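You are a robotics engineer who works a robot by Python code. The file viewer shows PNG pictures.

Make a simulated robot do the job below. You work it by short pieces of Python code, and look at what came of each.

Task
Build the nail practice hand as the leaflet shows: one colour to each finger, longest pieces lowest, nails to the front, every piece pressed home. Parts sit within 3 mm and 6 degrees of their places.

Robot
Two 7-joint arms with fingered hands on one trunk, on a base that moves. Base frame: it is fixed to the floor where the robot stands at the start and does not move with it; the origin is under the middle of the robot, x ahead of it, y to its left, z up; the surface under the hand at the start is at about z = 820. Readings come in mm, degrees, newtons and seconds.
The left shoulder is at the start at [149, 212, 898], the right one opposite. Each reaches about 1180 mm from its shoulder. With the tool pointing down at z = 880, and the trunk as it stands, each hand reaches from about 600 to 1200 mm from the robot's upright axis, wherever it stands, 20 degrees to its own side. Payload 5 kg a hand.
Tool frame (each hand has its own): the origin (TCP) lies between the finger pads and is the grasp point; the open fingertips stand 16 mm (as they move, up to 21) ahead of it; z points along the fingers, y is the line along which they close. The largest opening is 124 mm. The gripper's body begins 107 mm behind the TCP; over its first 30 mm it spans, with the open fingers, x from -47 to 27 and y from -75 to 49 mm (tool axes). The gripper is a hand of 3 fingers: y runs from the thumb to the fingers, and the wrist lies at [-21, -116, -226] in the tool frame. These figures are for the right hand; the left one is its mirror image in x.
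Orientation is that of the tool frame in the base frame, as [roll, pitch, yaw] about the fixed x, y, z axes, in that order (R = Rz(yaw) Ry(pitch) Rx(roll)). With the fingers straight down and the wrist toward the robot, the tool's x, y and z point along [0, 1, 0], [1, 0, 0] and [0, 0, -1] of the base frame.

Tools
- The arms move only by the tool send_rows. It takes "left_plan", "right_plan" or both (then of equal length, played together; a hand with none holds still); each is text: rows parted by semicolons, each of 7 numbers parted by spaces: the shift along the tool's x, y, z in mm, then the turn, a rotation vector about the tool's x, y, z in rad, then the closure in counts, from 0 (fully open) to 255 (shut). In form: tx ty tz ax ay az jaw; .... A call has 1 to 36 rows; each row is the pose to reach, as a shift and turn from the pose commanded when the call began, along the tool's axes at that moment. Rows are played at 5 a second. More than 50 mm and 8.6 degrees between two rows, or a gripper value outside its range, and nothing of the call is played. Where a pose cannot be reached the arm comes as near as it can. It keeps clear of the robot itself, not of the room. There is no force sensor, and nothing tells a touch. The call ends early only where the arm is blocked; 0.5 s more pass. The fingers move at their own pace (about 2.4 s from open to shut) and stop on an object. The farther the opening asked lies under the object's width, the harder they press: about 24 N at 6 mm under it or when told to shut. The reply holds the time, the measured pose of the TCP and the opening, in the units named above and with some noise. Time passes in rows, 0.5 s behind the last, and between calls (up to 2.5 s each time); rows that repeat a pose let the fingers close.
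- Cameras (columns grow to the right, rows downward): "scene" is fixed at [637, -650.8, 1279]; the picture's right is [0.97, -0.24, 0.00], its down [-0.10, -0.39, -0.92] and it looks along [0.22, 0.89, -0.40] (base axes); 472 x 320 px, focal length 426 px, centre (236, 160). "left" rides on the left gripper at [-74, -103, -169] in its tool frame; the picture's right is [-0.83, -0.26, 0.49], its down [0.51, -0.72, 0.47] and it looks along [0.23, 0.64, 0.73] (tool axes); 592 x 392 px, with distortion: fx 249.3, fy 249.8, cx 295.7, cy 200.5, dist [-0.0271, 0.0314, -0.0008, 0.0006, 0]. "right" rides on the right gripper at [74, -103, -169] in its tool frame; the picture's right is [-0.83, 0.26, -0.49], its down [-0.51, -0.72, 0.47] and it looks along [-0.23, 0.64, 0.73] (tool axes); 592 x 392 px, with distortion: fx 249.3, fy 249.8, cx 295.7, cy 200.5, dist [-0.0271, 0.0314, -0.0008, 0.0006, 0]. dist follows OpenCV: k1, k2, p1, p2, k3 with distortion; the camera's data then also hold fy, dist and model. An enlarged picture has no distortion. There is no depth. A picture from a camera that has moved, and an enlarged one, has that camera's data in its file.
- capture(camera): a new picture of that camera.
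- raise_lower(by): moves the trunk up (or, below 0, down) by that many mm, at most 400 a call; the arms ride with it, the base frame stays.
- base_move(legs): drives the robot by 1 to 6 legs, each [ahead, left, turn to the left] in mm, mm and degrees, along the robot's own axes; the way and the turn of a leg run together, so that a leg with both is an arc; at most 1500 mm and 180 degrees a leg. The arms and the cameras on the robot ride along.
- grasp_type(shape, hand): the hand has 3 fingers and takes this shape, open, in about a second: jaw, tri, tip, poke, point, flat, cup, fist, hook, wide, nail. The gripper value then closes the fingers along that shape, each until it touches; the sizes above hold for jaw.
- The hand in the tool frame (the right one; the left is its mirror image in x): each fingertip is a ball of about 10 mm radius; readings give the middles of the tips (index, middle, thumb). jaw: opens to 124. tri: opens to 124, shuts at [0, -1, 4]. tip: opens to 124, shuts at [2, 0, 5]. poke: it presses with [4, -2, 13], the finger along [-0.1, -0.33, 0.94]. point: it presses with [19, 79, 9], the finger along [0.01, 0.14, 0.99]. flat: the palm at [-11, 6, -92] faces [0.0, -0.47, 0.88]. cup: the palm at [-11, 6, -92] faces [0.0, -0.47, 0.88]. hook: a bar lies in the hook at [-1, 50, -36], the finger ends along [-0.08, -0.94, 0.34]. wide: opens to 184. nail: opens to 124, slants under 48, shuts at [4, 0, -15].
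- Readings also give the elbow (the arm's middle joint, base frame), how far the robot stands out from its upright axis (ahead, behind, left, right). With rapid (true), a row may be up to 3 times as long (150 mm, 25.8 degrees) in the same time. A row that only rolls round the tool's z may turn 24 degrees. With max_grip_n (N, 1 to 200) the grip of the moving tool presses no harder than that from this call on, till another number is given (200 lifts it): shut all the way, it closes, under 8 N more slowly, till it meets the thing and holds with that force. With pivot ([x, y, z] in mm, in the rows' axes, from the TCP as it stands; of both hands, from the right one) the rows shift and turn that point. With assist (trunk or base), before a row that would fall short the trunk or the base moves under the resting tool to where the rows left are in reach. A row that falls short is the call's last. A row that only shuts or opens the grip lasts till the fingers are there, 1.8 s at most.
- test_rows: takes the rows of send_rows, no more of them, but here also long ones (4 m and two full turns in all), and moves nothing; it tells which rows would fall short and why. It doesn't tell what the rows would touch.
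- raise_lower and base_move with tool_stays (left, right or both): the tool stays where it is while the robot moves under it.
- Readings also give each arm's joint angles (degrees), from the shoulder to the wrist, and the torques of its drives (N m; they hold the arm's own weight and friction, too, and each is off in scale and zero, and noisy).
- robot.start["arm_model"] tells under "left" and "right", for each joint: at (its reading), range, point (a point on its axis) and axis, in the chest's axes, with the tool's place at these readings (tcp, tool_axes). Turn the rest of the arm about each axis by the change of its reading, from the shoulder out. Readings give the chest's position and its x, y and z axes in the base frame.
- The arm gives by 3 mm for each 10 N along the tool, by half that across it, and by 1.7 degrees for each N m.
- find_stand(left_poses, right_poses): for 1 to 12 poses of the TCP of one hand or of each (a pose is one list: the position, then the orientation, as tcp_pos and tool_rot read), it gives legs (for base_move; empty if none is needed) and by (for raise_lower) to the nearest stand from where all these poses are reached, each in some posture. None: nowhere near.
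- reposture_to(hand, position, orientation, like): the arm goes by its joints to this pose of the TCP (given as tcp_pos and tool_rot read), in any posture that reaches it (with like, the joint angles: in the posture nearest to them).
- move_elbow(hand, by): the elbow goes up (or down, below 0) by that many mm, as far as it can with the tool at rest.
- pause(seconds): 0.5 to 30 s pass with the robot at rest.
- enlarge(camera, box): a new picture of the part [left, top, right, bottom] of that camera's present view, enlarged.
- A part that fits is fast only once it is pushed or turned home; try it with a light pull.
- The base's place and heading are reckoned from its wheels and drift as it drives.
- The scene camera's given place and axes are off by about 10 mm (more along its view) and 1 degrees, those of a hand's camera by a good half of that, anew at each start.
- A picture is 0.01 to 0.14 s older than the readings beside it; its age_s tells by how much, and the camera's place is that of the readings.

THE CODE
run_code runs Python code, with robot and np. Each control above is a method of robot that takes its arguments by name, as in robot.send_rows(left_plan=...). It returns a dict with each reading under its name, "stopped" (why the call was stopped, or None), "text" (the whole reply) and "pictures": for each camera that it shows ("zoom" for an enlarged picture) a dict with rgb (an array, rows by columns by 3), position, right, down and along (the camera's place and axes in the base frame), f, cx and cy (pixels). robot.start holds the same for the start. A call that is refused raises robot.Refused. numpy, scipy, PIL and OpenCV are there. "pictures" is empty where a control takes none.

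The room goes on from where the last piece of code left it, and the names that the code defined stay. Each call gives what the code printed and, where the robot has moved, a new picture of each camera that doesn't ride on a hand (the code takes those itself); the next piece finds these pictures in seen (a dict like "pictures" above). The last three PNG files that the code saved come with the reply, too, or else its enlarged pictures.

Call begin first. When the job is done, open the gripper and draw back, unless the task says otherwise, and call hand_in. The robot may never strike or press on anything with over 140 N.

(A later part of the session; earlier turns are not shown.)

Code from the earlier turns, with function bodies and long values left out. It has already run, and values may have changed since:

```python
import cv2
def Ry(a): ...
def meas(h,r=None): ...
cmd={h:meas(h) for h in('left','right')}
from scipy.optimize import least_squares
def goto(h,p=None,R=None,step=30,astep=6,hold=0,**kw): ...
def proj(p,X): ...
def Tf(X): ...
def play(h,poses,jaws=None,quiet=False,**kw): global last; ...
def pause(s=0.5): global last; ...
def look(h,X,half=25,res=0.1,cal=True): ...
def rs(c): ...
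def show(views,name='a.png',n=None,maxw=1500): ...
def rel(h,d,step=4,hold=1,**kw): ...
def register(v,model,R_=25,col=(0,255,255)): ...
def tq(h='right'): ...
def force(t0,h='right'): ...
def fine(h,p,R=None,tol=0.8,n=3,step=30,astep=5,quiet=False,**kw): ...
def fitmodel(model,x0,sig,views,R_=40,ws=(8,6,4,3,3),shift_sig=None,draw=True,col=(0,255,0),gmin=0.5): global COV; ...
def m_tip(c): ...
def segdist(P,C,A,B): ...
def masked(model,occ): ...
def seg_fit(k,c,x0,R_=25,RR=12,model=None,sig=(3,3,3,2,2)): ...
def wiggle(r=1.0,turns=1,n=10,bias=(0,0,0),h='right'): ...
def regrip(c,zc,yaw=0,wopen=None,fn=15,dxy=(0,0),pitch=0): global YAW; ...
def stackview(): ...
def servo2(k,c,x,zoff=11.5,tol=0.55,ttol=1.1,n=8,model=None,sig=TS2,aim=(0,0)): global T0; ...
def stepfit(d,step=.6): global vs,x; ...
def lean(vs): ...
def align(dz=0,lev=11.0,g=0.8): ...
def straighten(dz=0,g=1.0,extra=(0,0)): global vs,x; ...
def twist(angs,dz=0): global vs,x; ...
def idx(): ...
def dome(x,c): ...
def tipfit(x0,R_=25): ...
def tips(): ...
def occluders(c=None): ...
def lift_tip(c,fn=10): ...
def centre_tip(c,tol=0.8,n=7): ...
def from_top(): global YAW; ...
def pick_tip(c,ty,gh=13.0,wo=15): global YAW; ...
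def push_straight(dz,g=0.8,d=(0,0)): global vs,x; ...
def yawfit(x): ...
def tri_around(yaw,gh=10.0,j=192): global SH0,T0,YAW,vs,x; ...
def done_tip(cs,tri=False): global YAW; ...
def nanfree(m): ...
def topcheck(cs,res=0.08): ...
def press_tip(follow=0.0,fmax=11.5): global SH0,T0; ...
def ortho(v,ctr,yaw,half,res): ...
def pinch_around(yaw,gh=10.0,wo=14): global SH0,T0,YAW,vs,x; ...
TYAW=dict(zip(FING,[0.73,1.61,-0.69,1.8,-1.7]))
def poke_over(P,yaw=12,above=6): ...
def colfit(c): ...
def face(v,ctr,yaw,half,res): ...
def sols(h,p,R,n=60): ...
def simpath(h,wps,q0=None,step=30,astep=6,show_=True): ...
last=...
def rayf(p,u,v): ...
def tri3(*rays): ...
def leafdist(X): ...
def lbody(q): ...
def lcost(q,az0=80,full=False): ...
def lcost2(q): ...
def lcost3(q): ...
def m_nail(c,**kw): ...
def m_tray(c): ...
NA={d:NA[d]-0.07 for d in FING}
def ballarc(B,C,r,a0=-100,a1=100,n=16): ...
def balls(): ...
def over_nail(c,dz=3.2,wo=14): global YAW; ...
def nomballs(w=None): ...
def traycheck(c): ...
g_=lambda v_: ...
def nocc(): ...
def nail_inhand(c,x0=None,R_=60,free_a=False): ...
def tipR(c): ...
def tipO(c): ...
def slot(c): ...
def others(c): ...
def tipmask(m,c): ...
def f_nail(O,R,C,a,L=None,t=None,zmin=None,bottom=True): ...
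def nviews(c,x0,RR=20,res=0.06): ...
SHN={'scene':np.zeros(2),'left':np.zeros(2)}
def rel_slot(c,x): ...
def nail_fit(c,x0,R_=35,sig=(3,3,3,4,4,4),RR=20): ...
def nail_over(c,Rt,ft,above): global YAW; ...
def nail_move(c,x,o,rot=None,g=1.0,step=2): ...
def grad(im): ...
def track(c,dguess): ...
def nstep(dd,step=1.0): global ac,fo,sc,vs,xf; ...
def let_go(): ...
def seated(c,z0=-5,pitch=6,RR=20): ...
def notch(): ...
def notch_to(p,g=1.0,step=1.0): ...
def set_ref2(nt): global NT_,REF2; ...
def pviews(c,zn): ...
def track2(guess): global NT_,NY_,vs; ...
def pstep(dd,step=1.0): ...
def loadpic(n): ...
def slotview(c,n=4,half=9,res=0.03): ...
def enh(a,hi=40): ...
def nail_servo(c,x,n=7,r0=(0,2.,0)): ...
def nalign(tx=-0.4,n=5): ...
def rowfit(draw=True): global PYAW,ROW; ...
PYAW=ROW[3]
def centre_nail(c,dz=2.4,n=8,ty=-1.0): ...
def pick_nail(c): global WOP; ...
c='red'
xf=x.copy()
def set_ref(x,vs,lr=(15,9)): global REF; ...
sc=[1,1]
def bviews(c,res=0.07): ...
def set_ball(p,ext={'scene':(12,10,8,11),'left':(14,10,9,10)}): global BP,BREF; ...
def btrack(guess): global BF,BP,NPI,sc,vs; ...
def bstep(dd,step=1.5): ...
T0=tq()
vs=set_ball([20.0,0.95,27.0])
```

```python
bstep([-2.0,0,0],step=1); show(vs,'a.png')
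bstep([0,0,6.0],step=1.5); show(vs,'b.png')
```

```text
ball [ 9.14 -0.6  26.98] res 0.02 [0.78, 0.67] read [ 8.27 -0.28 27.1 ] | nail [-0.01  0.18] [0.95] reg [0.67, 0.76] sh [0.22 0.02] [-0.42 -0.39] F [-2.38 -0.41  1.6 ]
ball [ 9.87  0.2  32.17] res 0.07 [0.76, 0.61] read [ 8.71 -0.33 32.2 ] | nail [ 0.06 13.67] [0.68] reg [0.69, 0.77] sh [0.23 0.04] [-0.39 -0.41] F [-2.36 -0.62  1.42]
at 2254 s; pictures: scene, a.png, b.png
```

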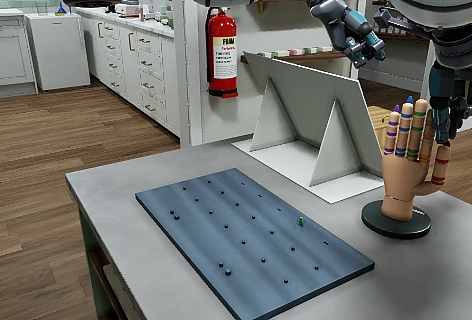

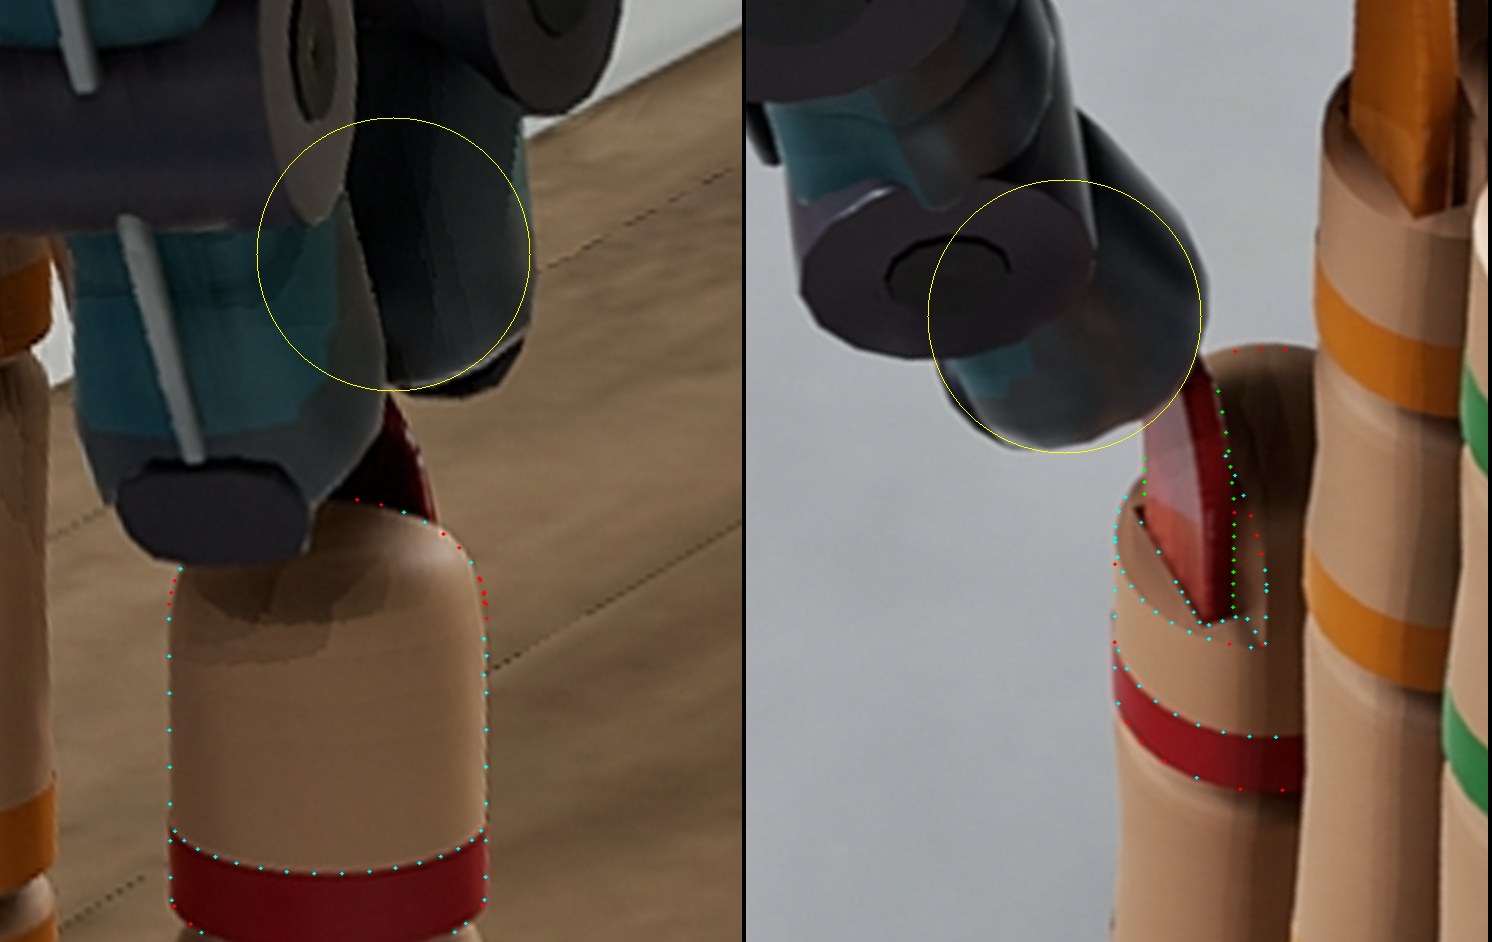

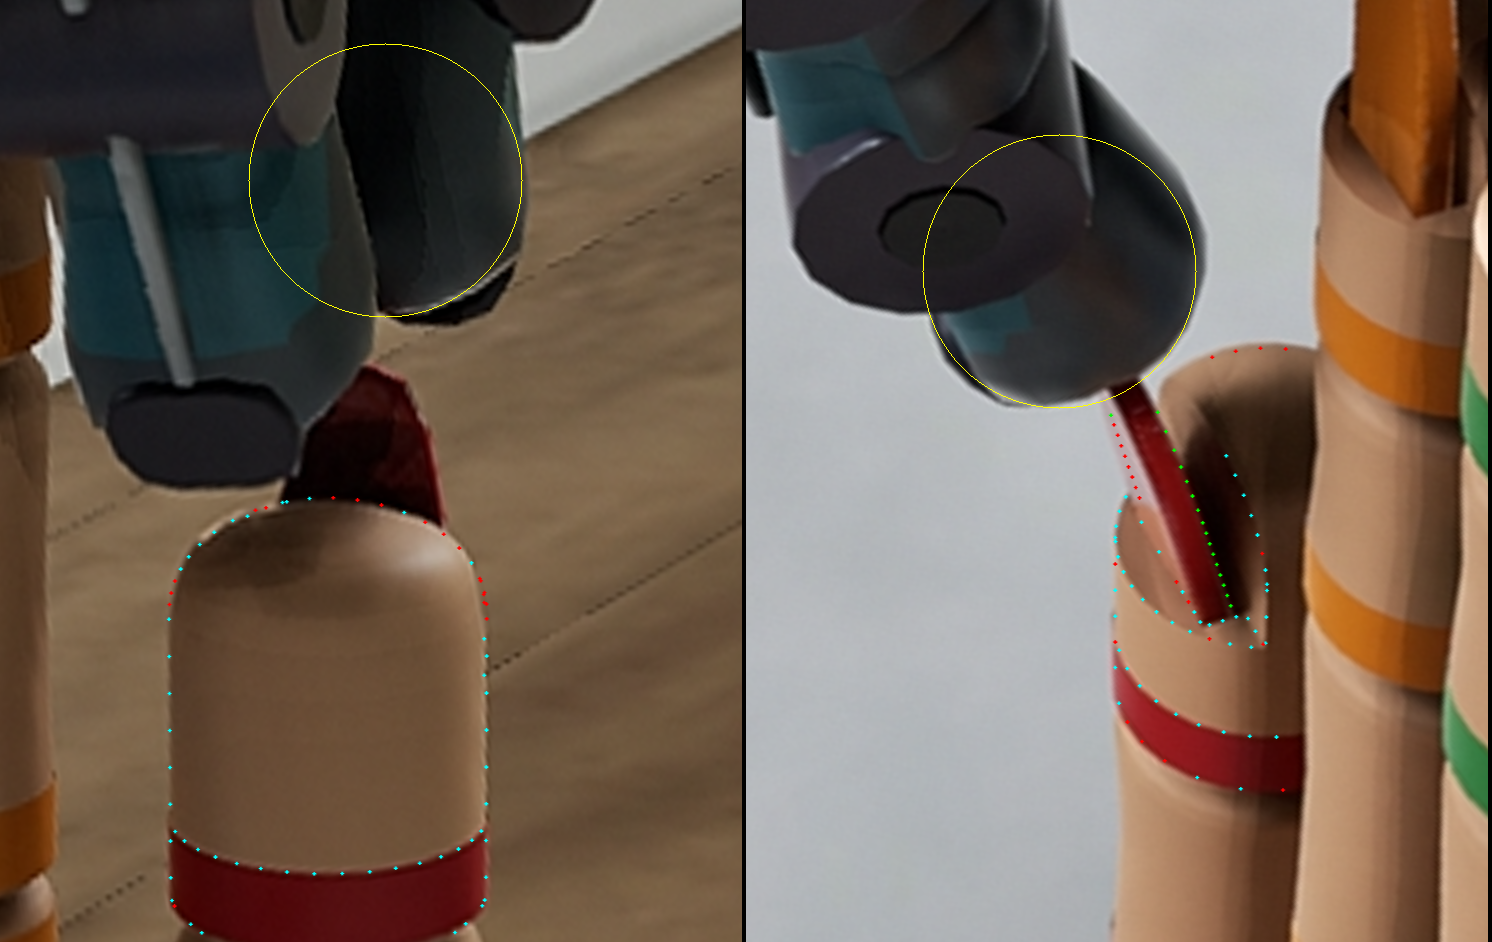

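```python
bstep([1.0,0,-4.7],step=1.0); bstep([7.6-BP[0],-0.6*BP[1],27.2-BP[2]],step=1.0); show(vs,'a.png')
```

```text
ball [10.55 -0.21 27.9 ] res 0.02 [0.76, 0.69] read [ 9.59  0.25 26.7 ] | nail [ 0.08 13.33] [0.88] reg [0.65, 0.76] sh [0.23 0.02] [-0.41 -0.42] F [-0.34  0.53  0.34]
ball [ 8.33 -1.34 28.39] res 0.07 [0.79, 0.61] read [ 7.04 -0.32 29.58] | nail [-0.02  7.46] [0.71] reg [0.72, 0.79] sh [0.26 0.04] [-0.44 -0.41] F [-3.89 -1.19  2.03]
at 2258 s; pictures: scene, a.png
```

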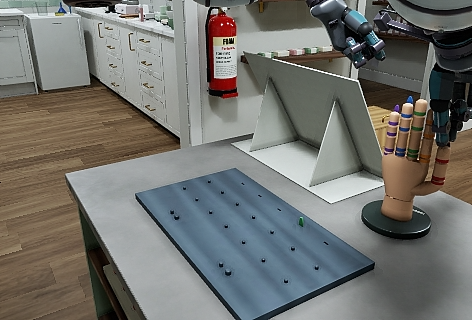

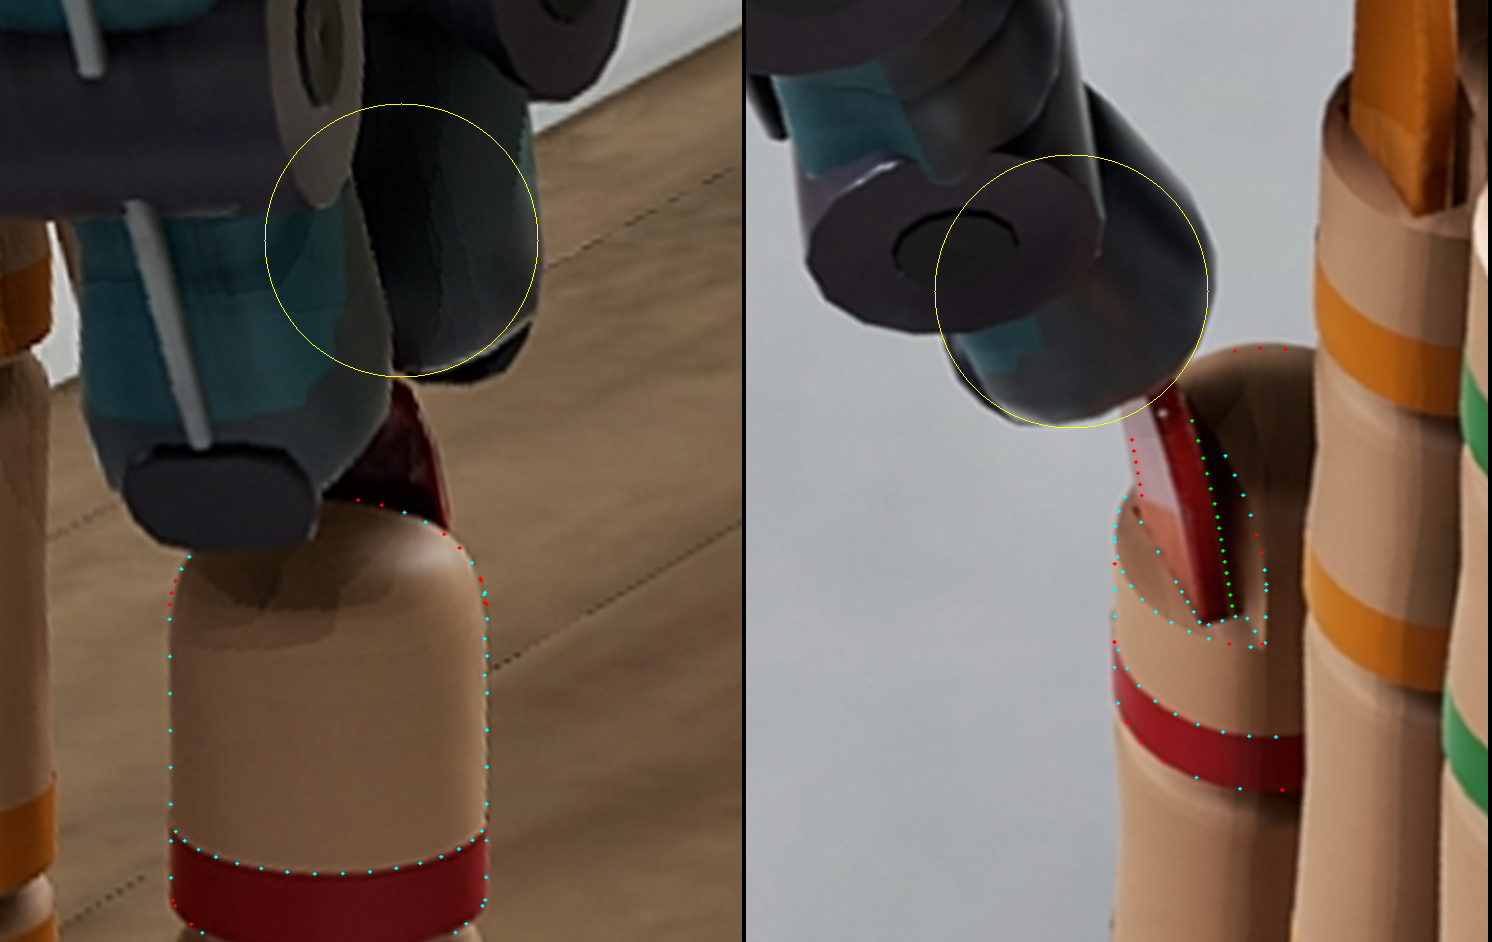

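```python
bstep([-2.0,0.9,0],step=1.0); show(vs,'a.png')
```

```text
ball [ 5.51  0.06 28.34] res 0.35 [0.54, 0.53] read [ 4.51  0.29 30.3 ] | nail [ 0.03 -2.52] [1.0] reg [0.62, 0.77] sh [0.19 0.03] [-0.37 -0.4 ] F [-3.56 -1.04  1.49]
at 2259 s; pictures: scene, a.png
```

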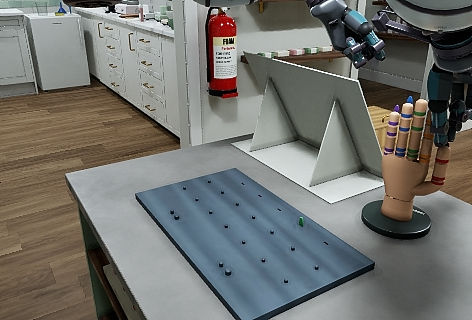

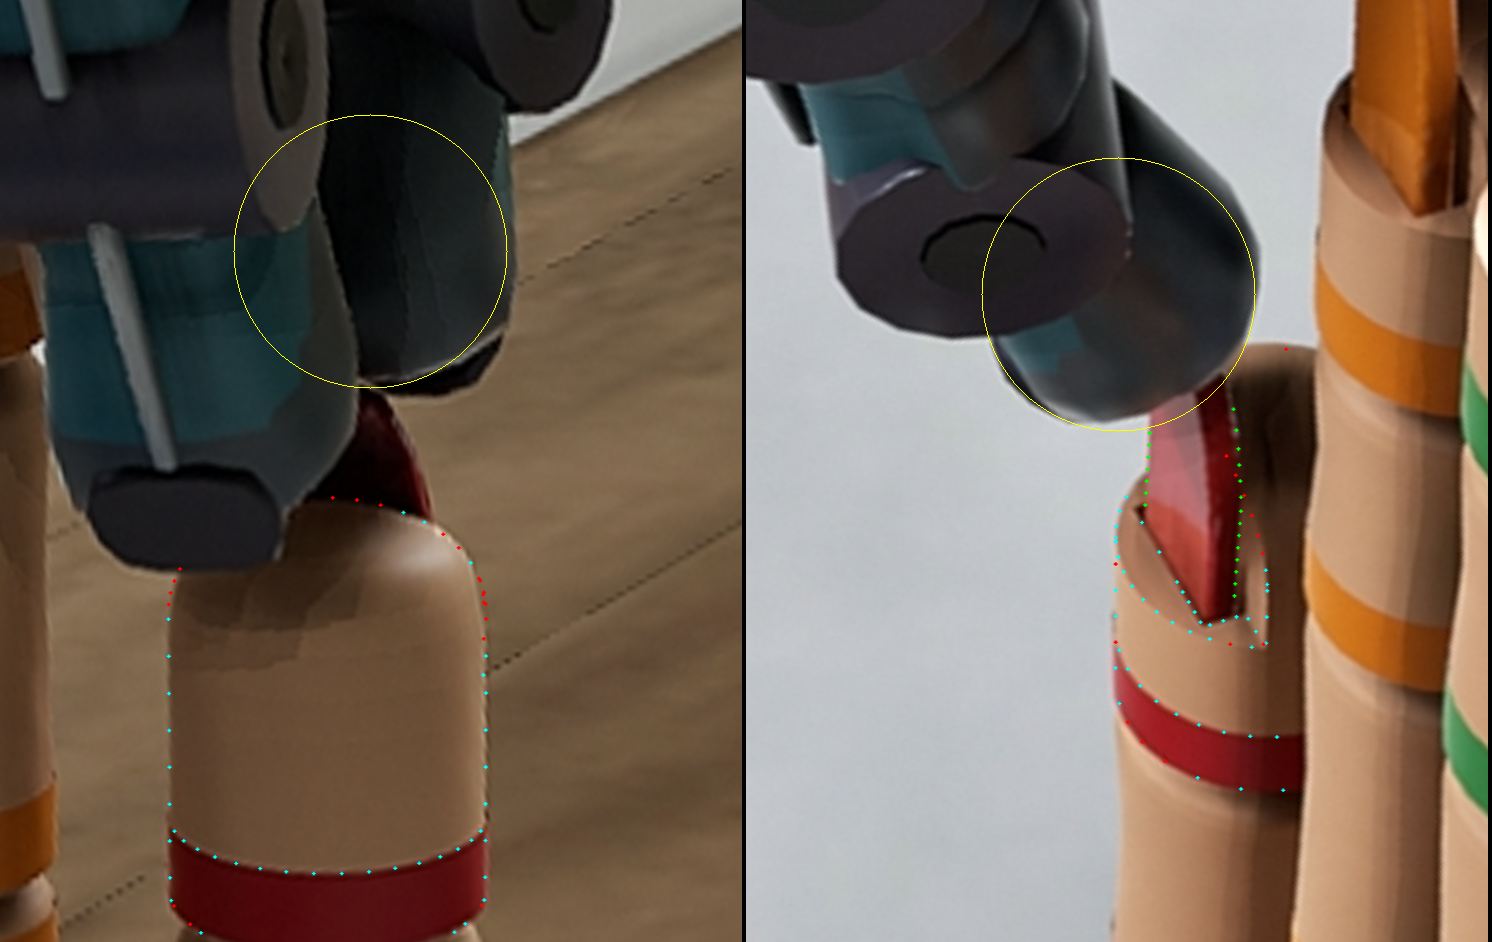

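```python
bstep([-0.8,0,4.0],step=1.0); show(vs,'a.png')
```

```text
ball [ 5.75  0.2  31.29] res 0.32 [0.55, 0.56] read [ 4.31 -0.76 32.62] | nail [-0.1 -0.5] [0.88] reg [0.64, 0.79] sh [0.22 0.02] [-0.43 -0.41] F [-2.76 -0.86  1.64]
at 2261 s; pictures: scene, a.png
```

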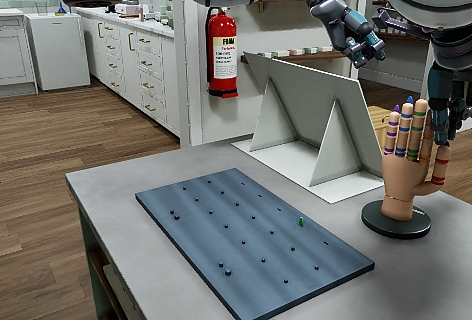

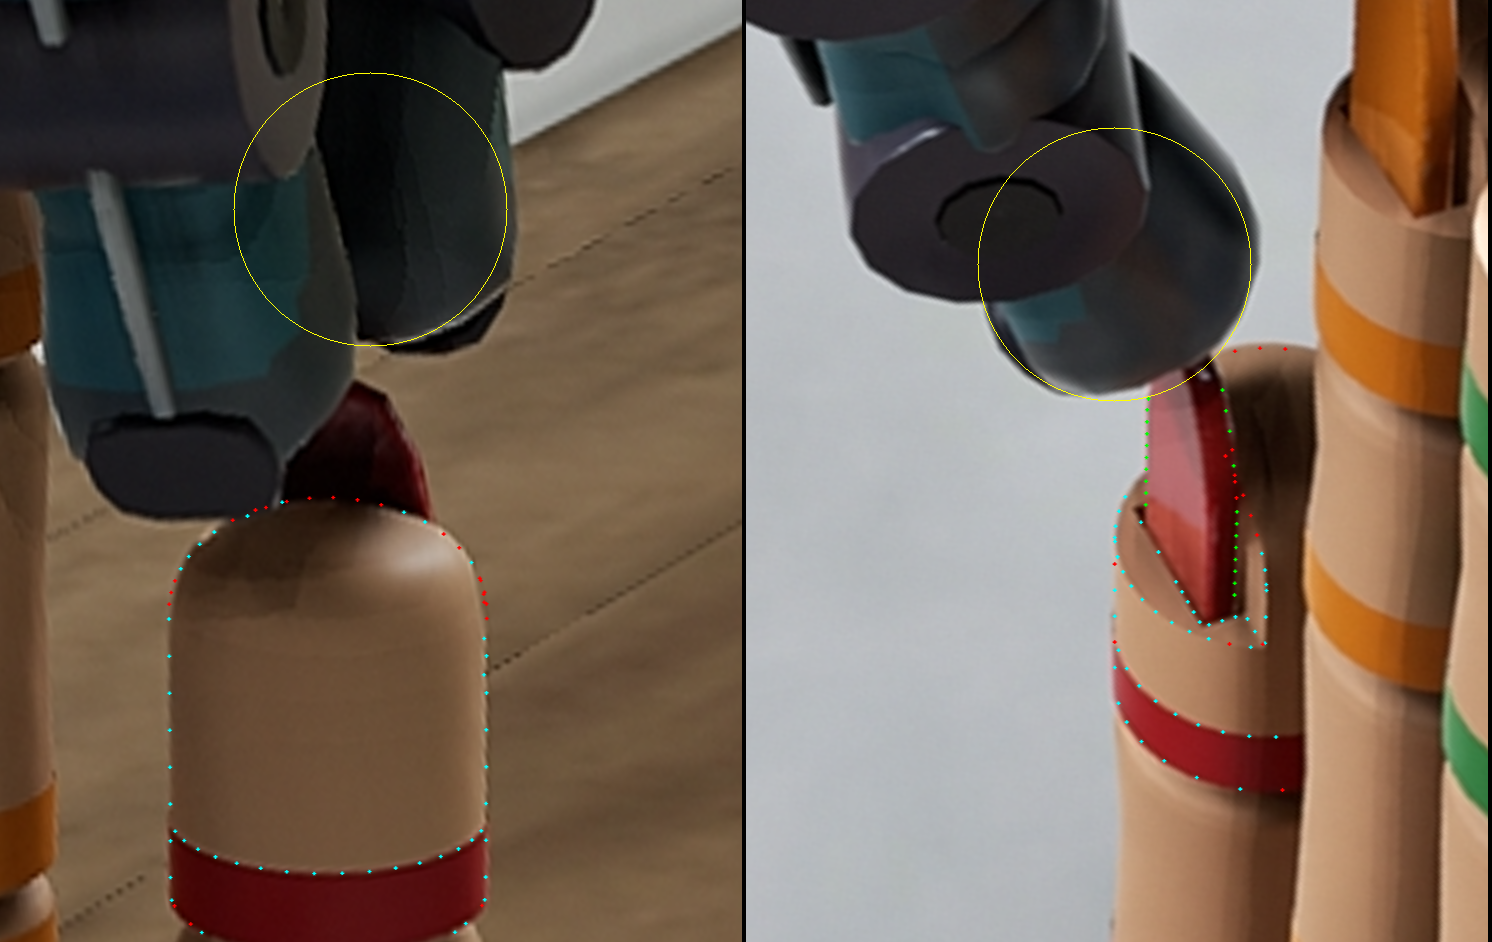

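```python
vs=set_ball([5.3,0.1,31.7]); bstep([-3.6,0,0.3]); 
for i in range(3):
    e=np.array([1.3-BP[0],-BP[1],0])
    if np.abs(e).max()<0.7: break
    bstep(0.7*e)
show(vs,'a.png'); T0=tq()
bstep([0,0,-2.5],step=1.0); show(vs,'b.png')
```

```text
ball [ 0.91  0.02 32.16] res 0.02 [0.84, 0.76] read [-0.03 -1.4  32.62] | nail [-0.07 -0.83] [0.93] reg [0.68, 0.84] sh [0.22 0.02] [-0.41 -0.4 ] F [-3.67 -1.22  2.05]
ball [ 0.87  0.16 30.12] res 0.02 [0.77, 0.75] read [-0.99 -0.66 31.02] | nail [ 0.02 -1.86] [0.96] reg [0.66, 0.83] sh [0.23 0.02] [-0.43 -0.41] F [ 2.11  0.99 -1.06]
at 2264 s; pictures: scene, a.png, b.png
```

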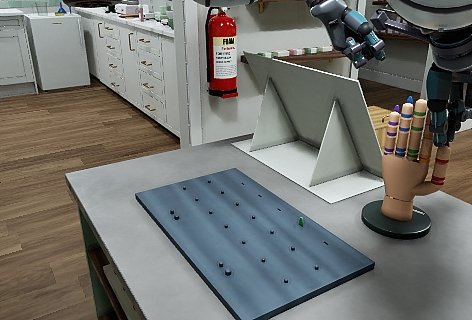

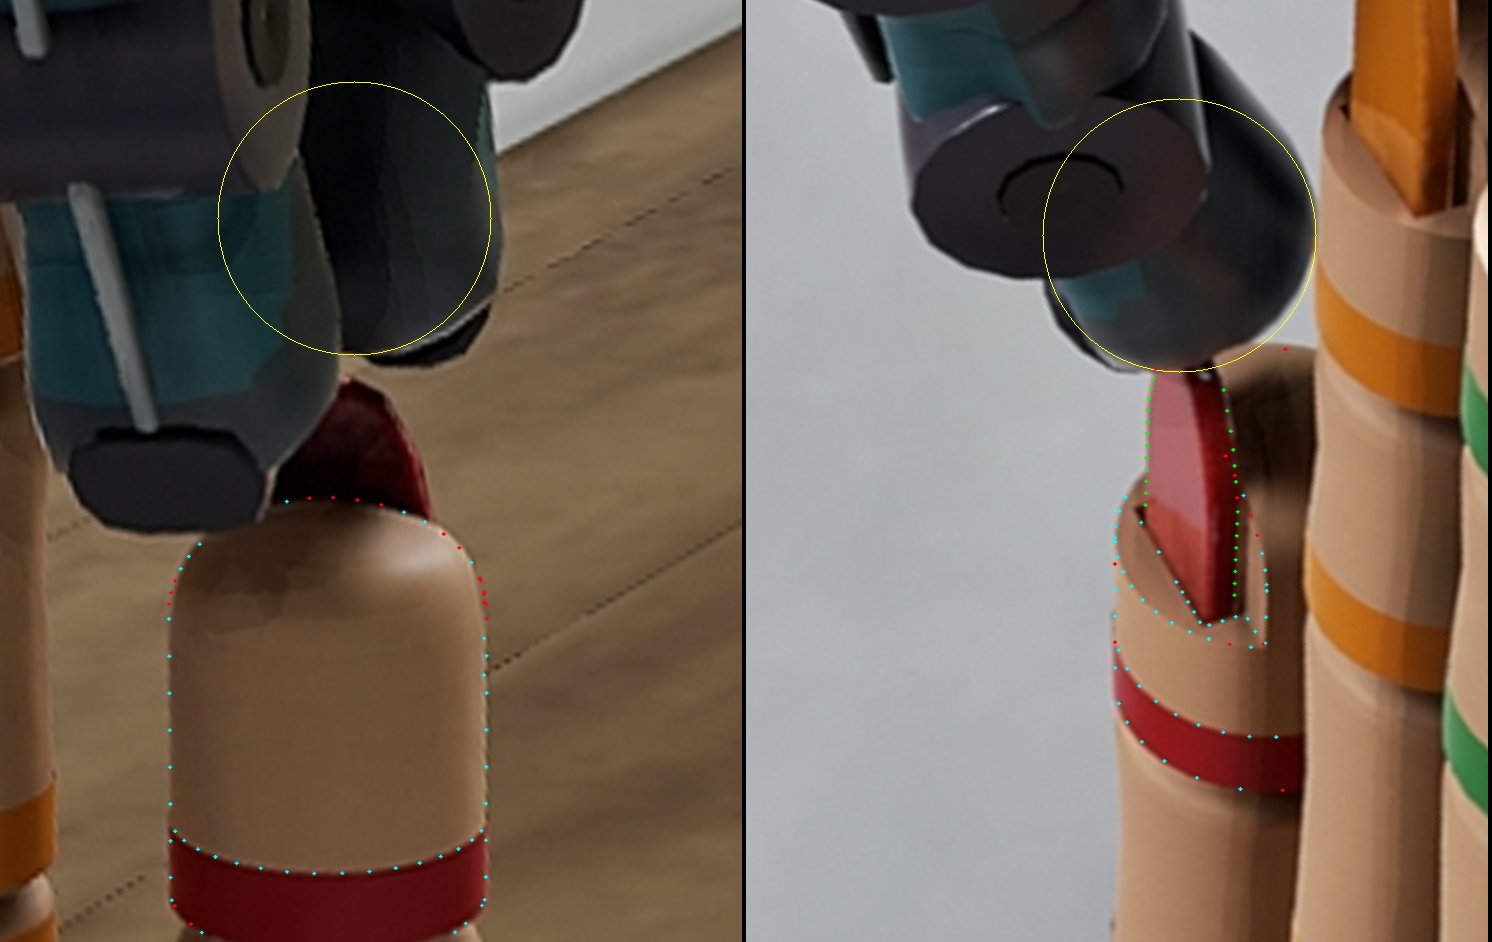

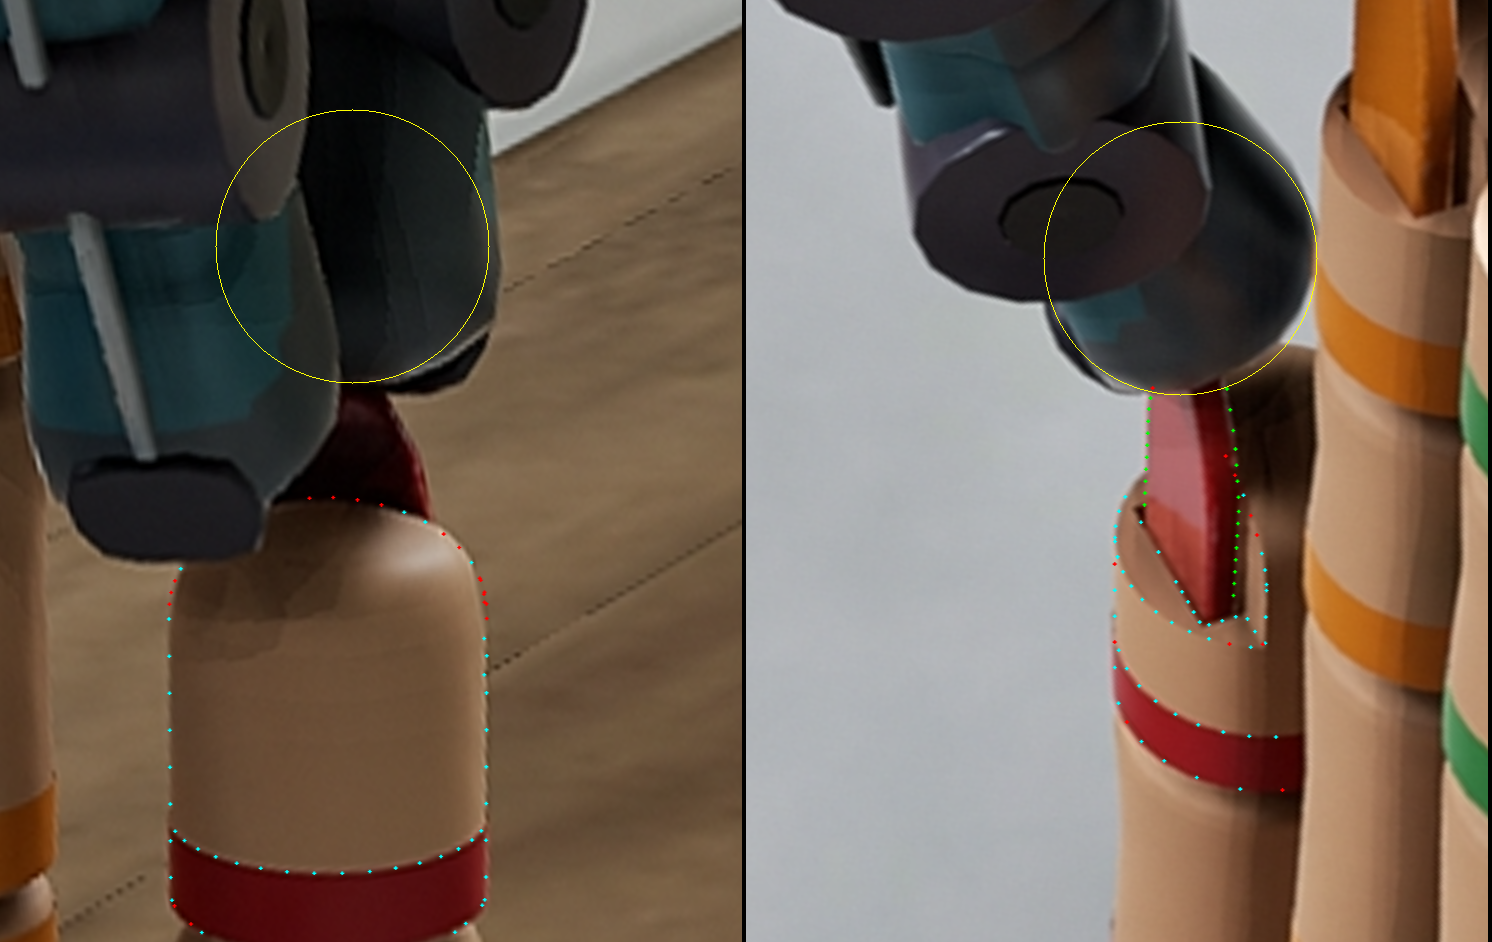

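```python
def bpress(n=4,d=1.5,lim=1.6,bias=(0,0)):
    s0=SHN['scene'].copy(); b0=BP.copy(); tot=0
    for i in range(n):
        rel('right',Tf(tipR(c)@np.array([*bias,-d])),step=1.0,quiet=True); pause(.5); btrack(BP+[0,0,-0.3]); tot+=d
        if np.linalg.norm(SHN['scene']-s0)>lim or np.linalg.norm((BP-b0)[:2])>2.2 or min(sc)<0.45: print('STOP'); break
    return tot
tot=bpress(4,1.5,bias=(0,0.15)); show(vs,'a.png')
```

```text
ball [ 1.27  0.62 29.67] res 0.0 [0.77, 0.78] read [ 0.64  0.2  31.15] | nail [ 0.22 -1.77] [0.92] reg [0.63, 0.9] sh [ 0.2  -0.03] [-0.52 -0.19] F [ 1.02 -0.24  2.18]
ball [ 1.55  1.45 29.51] res 0.14 [0.68, 0.67] read [ 1.66  0.84 29.55] | nail [ 0.18 -1.95] [0.95] reg [0.69, 0.9] sh [ 0.09 -0.06] [-0.41 -0.1 ] F [ 4.69 -0.37  2.46]
ball [ 2.03  1.4  29.33] res 0.2 [0.62, 0.57] read [ 1.89  1.07 29.9 ] | nail [ 0.19 -1.93] [1.0] reg [0.7, 0.88] sh [ 0.19 -0.07] [-0.52 -0.07] F [3.43 0.75 5.1 ]
ball [ 1.5   1.92 29.04] res 0.17 [0.59, 0.69] read [ 1.36  1.52 29.92] | nail [ 0.02 -1.45] [0.9] reg [0.66, 0.68] sh [ 0.24 -0.09] [0.64 0.53] F [ 1.56 -0.37  7.04]
at 2270 s; pictures: scene, a.png
```

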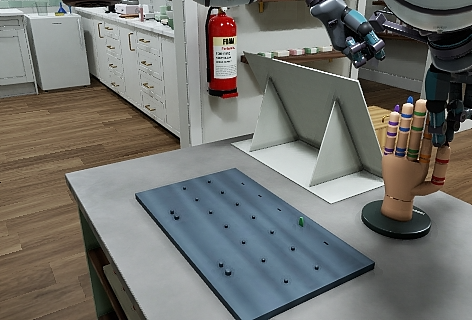

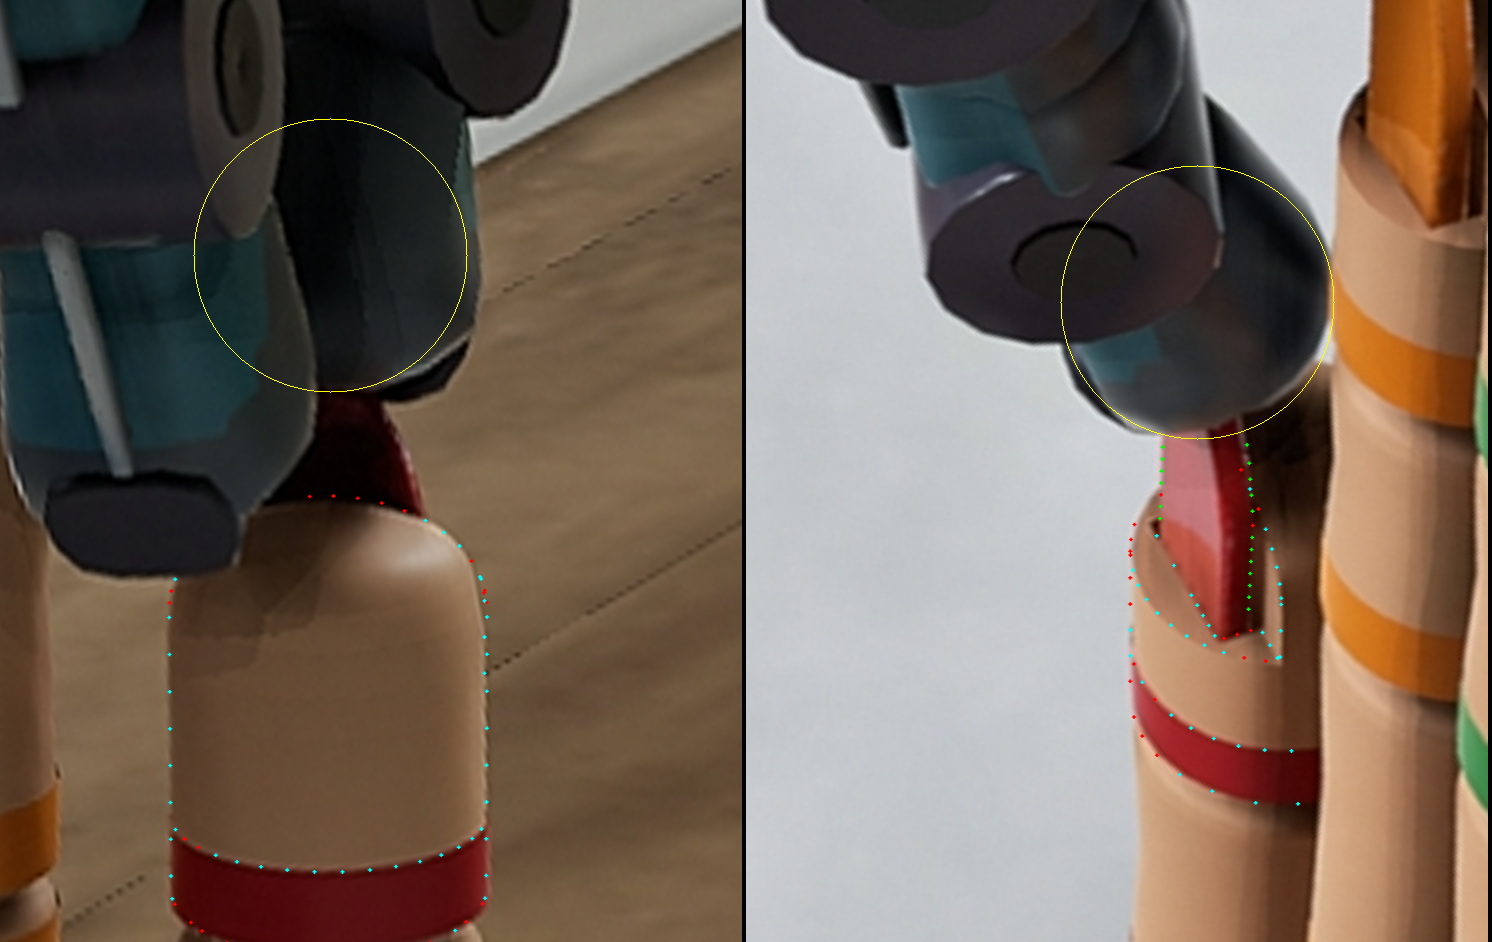

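```python
rel('right',Tf(tipR(c)@[0,-0.8,7]),step=1.5,quiet=True); rel('right',(0,0,25),step=6,quiet=True); pause(.5)
y,top,vs=seated(c,z0=-5,pitch=0); print(SHN); show(vs,'a.png')
```

```text
red at mouth [0.08 0.04] depth 4.975511451639979 rot [-0.89  0.34  0.79] top [ 0.2   0.37 21.02] q [0.58, 0.81] [0.92, 0.85]
{'scene': array([ 0.15, -0.06]), 'left': array([0., 0.]), 'l': array([1.9 , 0.77])}
at 2273 s; pictures: scene, a.png
```

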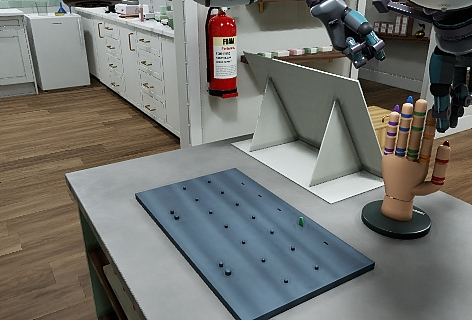

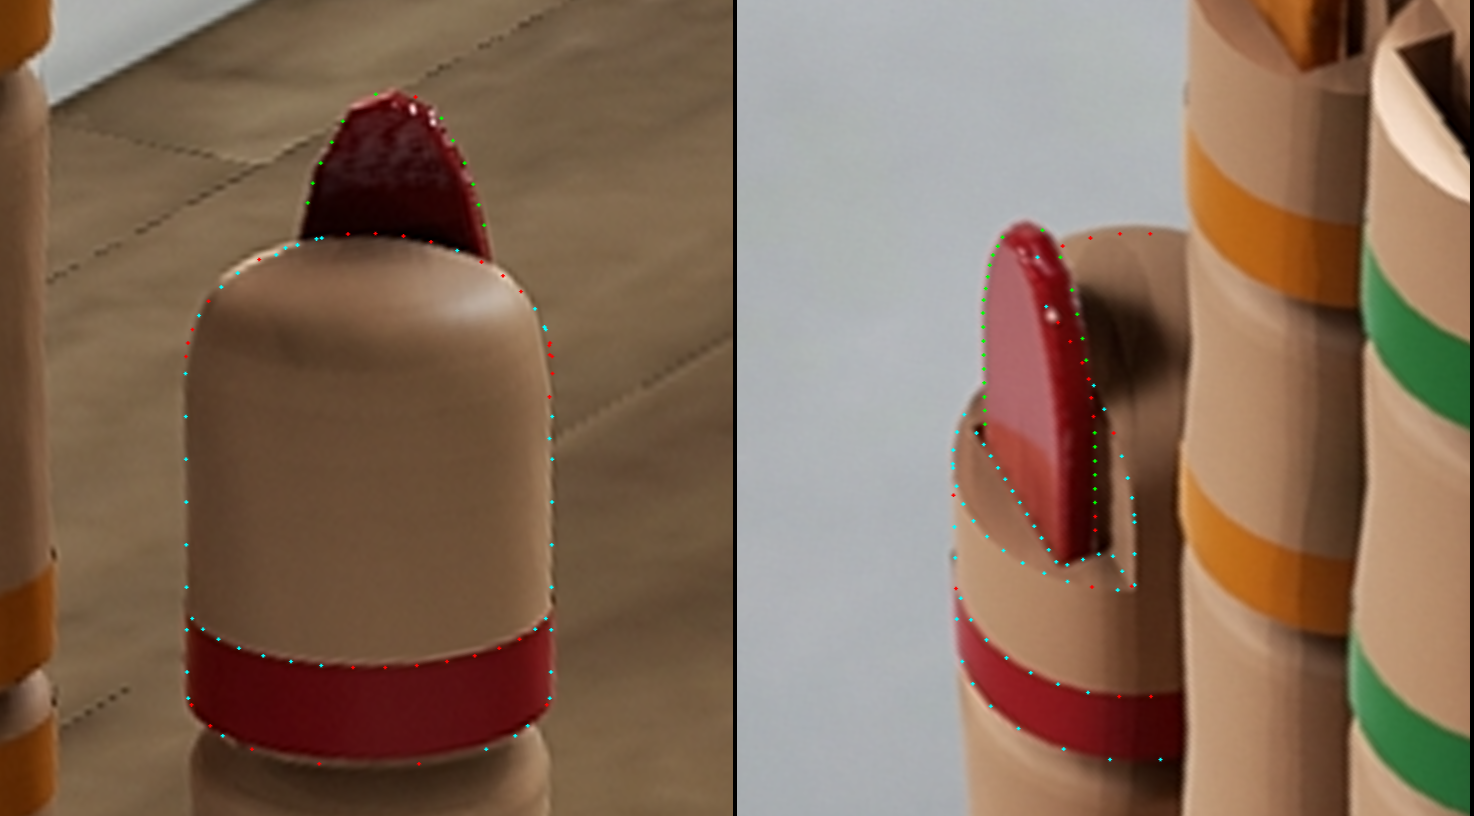

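```python
def ball_over(c_,z=35):
    global c,T0
    c=c_; pm,Rm=meas('right'); f=np.array(last['right_fingertips'][0]); t=slot(c)+tipR(c)@[0,-0.5,z+0.8]-Rm@f
    zs=max(t[2]+22,cmd['right'][0][2]) if c!='green' else max(t[2]+12,cmd['right'][0][2])
    goto('right',np.r_[cmd['right'][0][:2],zs],None,step=10,quiet=True); goto('right',np.r_[t[:2],zs],None,step=8,quiet=True)
    fine('right',t,None,step=5,n=2,tol=1.0,quiet=True); T0=tq()
    p=tipR(c).T@(idx()-slot(c))+[1,0.5,-0.8]; print(p); return set_ball(p)
vs=ball_over('orange'); print(SHN); show(vs,'a.png')
```

```text
[ 0.81 -0.6  34.93]
{'scene': array([ 0.18, -0.04]), 'left': array([0., 0.]), 'l': array([1.89, 0.54])}
at 2280 s; pictures: scene, a.png
```

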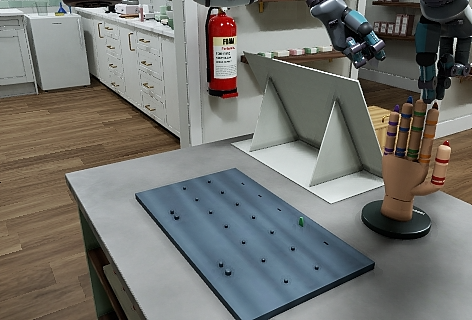

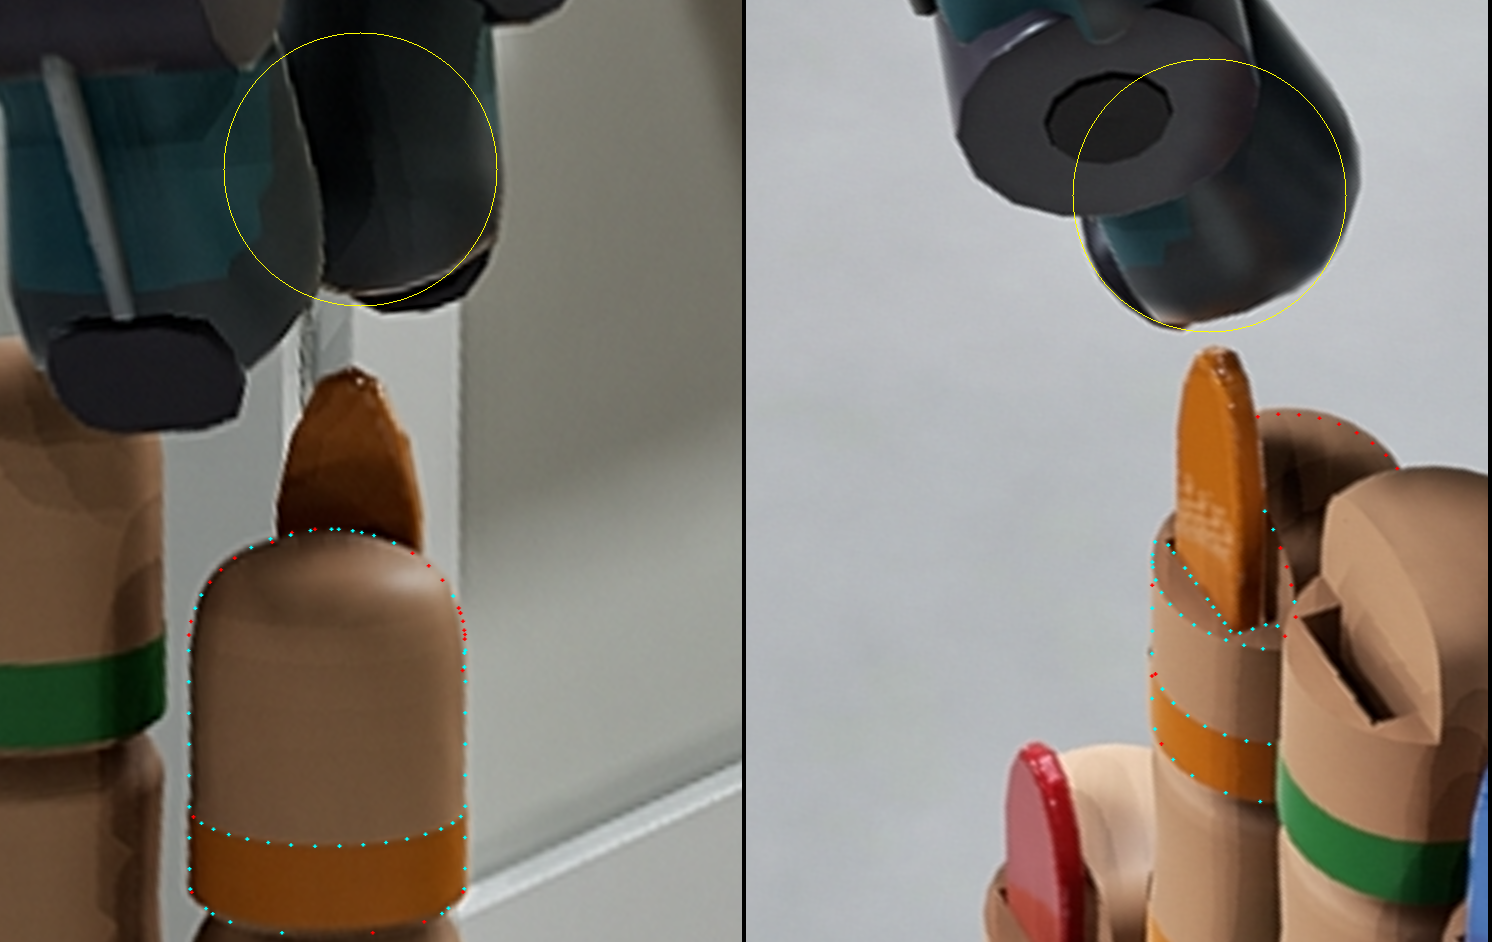

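```python
bstep([0,0.3,-3.2],step=1.2)
for i in range(3):
    e=np.array([0.6-BP[0],-0.2-BP[1],0])
    if np.abs(e).max()<0.7: break
    bstep(0.7*e)
T0=tq(); bstep([0,0,30.2-BP[2]],step=1.0)
tot=bpress(4,1.5); show(vs,'a.png')
```

```text
ball [ 0.15  0.2  31.72] res 0.05 [0.79, 0.84] read [-1.02 -0.89 33.03] | nail [-0.23  0.6 ] [0.81] reg [0.69, 0.75] sh [ 0.18 -0.04] [1.88 0.54] F [ 0.23  0.57 -0.28]
ball [ 0.82 -0.54 30.74] res 0.06 [0.8, 0.79] read [ 0.67 -1.07 32.33] | nail [-0.25  0.96] [0.9] reg [0.69, 0.72] sh [ 0.18 -0.05] [1.86 0.62] F [-0.18 -0.39  0.13]
ball [ 1.62  0.27 28.98] res 0.04 [0.69, 0.64] read [ 0.76 -0.21 31.07] | nail [-0.23  0.6 ] [0.77] reg [0.64, 0.72] sh [ 0.11 -0.08] [1.91 0.63] F [2.22 0.82 0.9 ]
ball [ 1.34  0.13 28.91] res 0.06 [0.68, 0.65] read [-0.18 -0.54 30.67] | nail [-0.06 -0.63] [0.81] reg [0.64, 0.67] sh [0.32 0.07] [2.05 0.37] F [1.73 0.77 2.08]
ball [ 1.42 -0.08 28.9 ] res 0.04 [0.66, 0.61] read [ 1.04 -0.87 30.87] | nail [-0.24  0.56] [0.81] reg [0.68, 0.69] sh [0.6  0.12] [1.81 0.26] F [1.63 0.42 3.28]
ball [ 2.02 -0.04 28.79] res 0.07 [0.58, 0.5] read [ 0.62  0.22 29.91] | nail [-0.16  0.73] [0.88] reg [0.61, 0.78] sh [0.29 0.  ] [-0.55 -0.61] F [2.21 0.72 5.74]
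at 2287 s; pictures: scene, a.png
```

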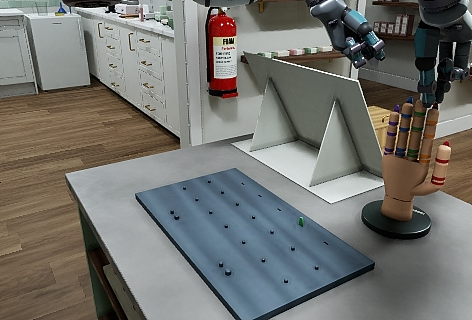

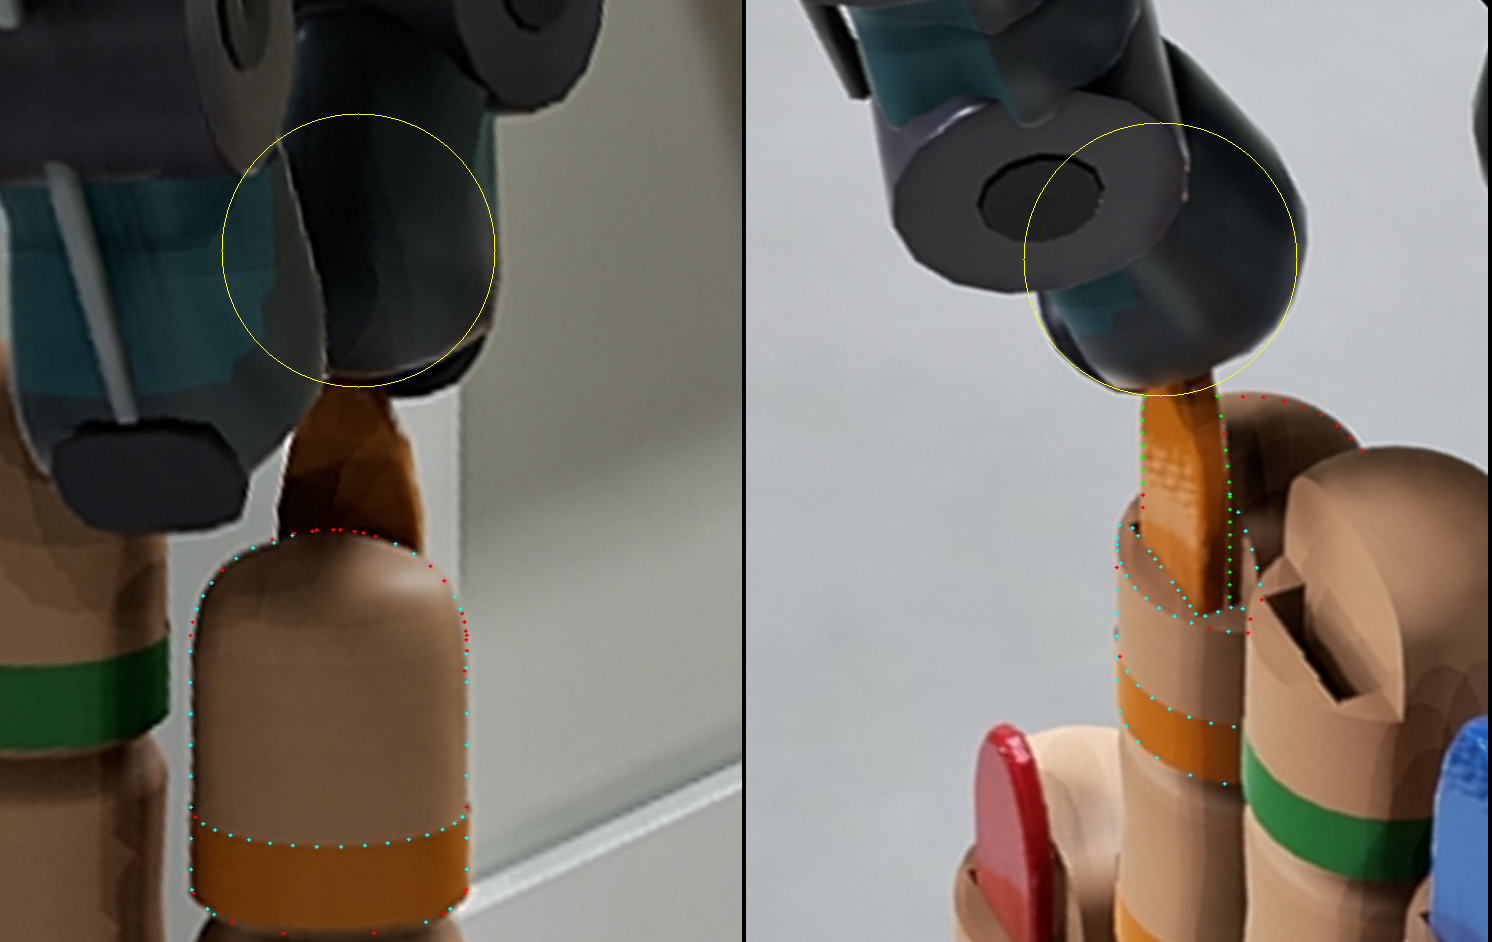

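```python
tot=bpress(1,1.8)
rel('right',(0,0,9),step=1.5,quiet=True); rel('right',(0,0,30),step=6,quiet=True); pause(.5)
y,top,vs=seated(c,z0=-5,pitch=0); print(SHN); show(vs,'a.png')
```

```text
ball [ 2.4   0.13 28.35] res 0.16 [0.6, 0.55] read [ 1.25  0.94 30.04] | nail [-0.07  2.58] [0.83] reg [0.57, 0.53] sh [ 0.72 -0.12] [-1.05 -0.53] F [ 1.2  -0.45  8.1 ]
orange at mouth [-0.02  0.11] depth 5.172319312800889 rot [0.78 0.57 1.02] top [ 0.19 -0.17 20.82] q [0.57, 0.75] [0.82, 0.88]
{'scene': array([ 0.17, -0.11]), 'left': array([0., 0.]), 'l': array([ 0.31, -0.1 ])}
at 2292 s; pictures: scene, a.png
```

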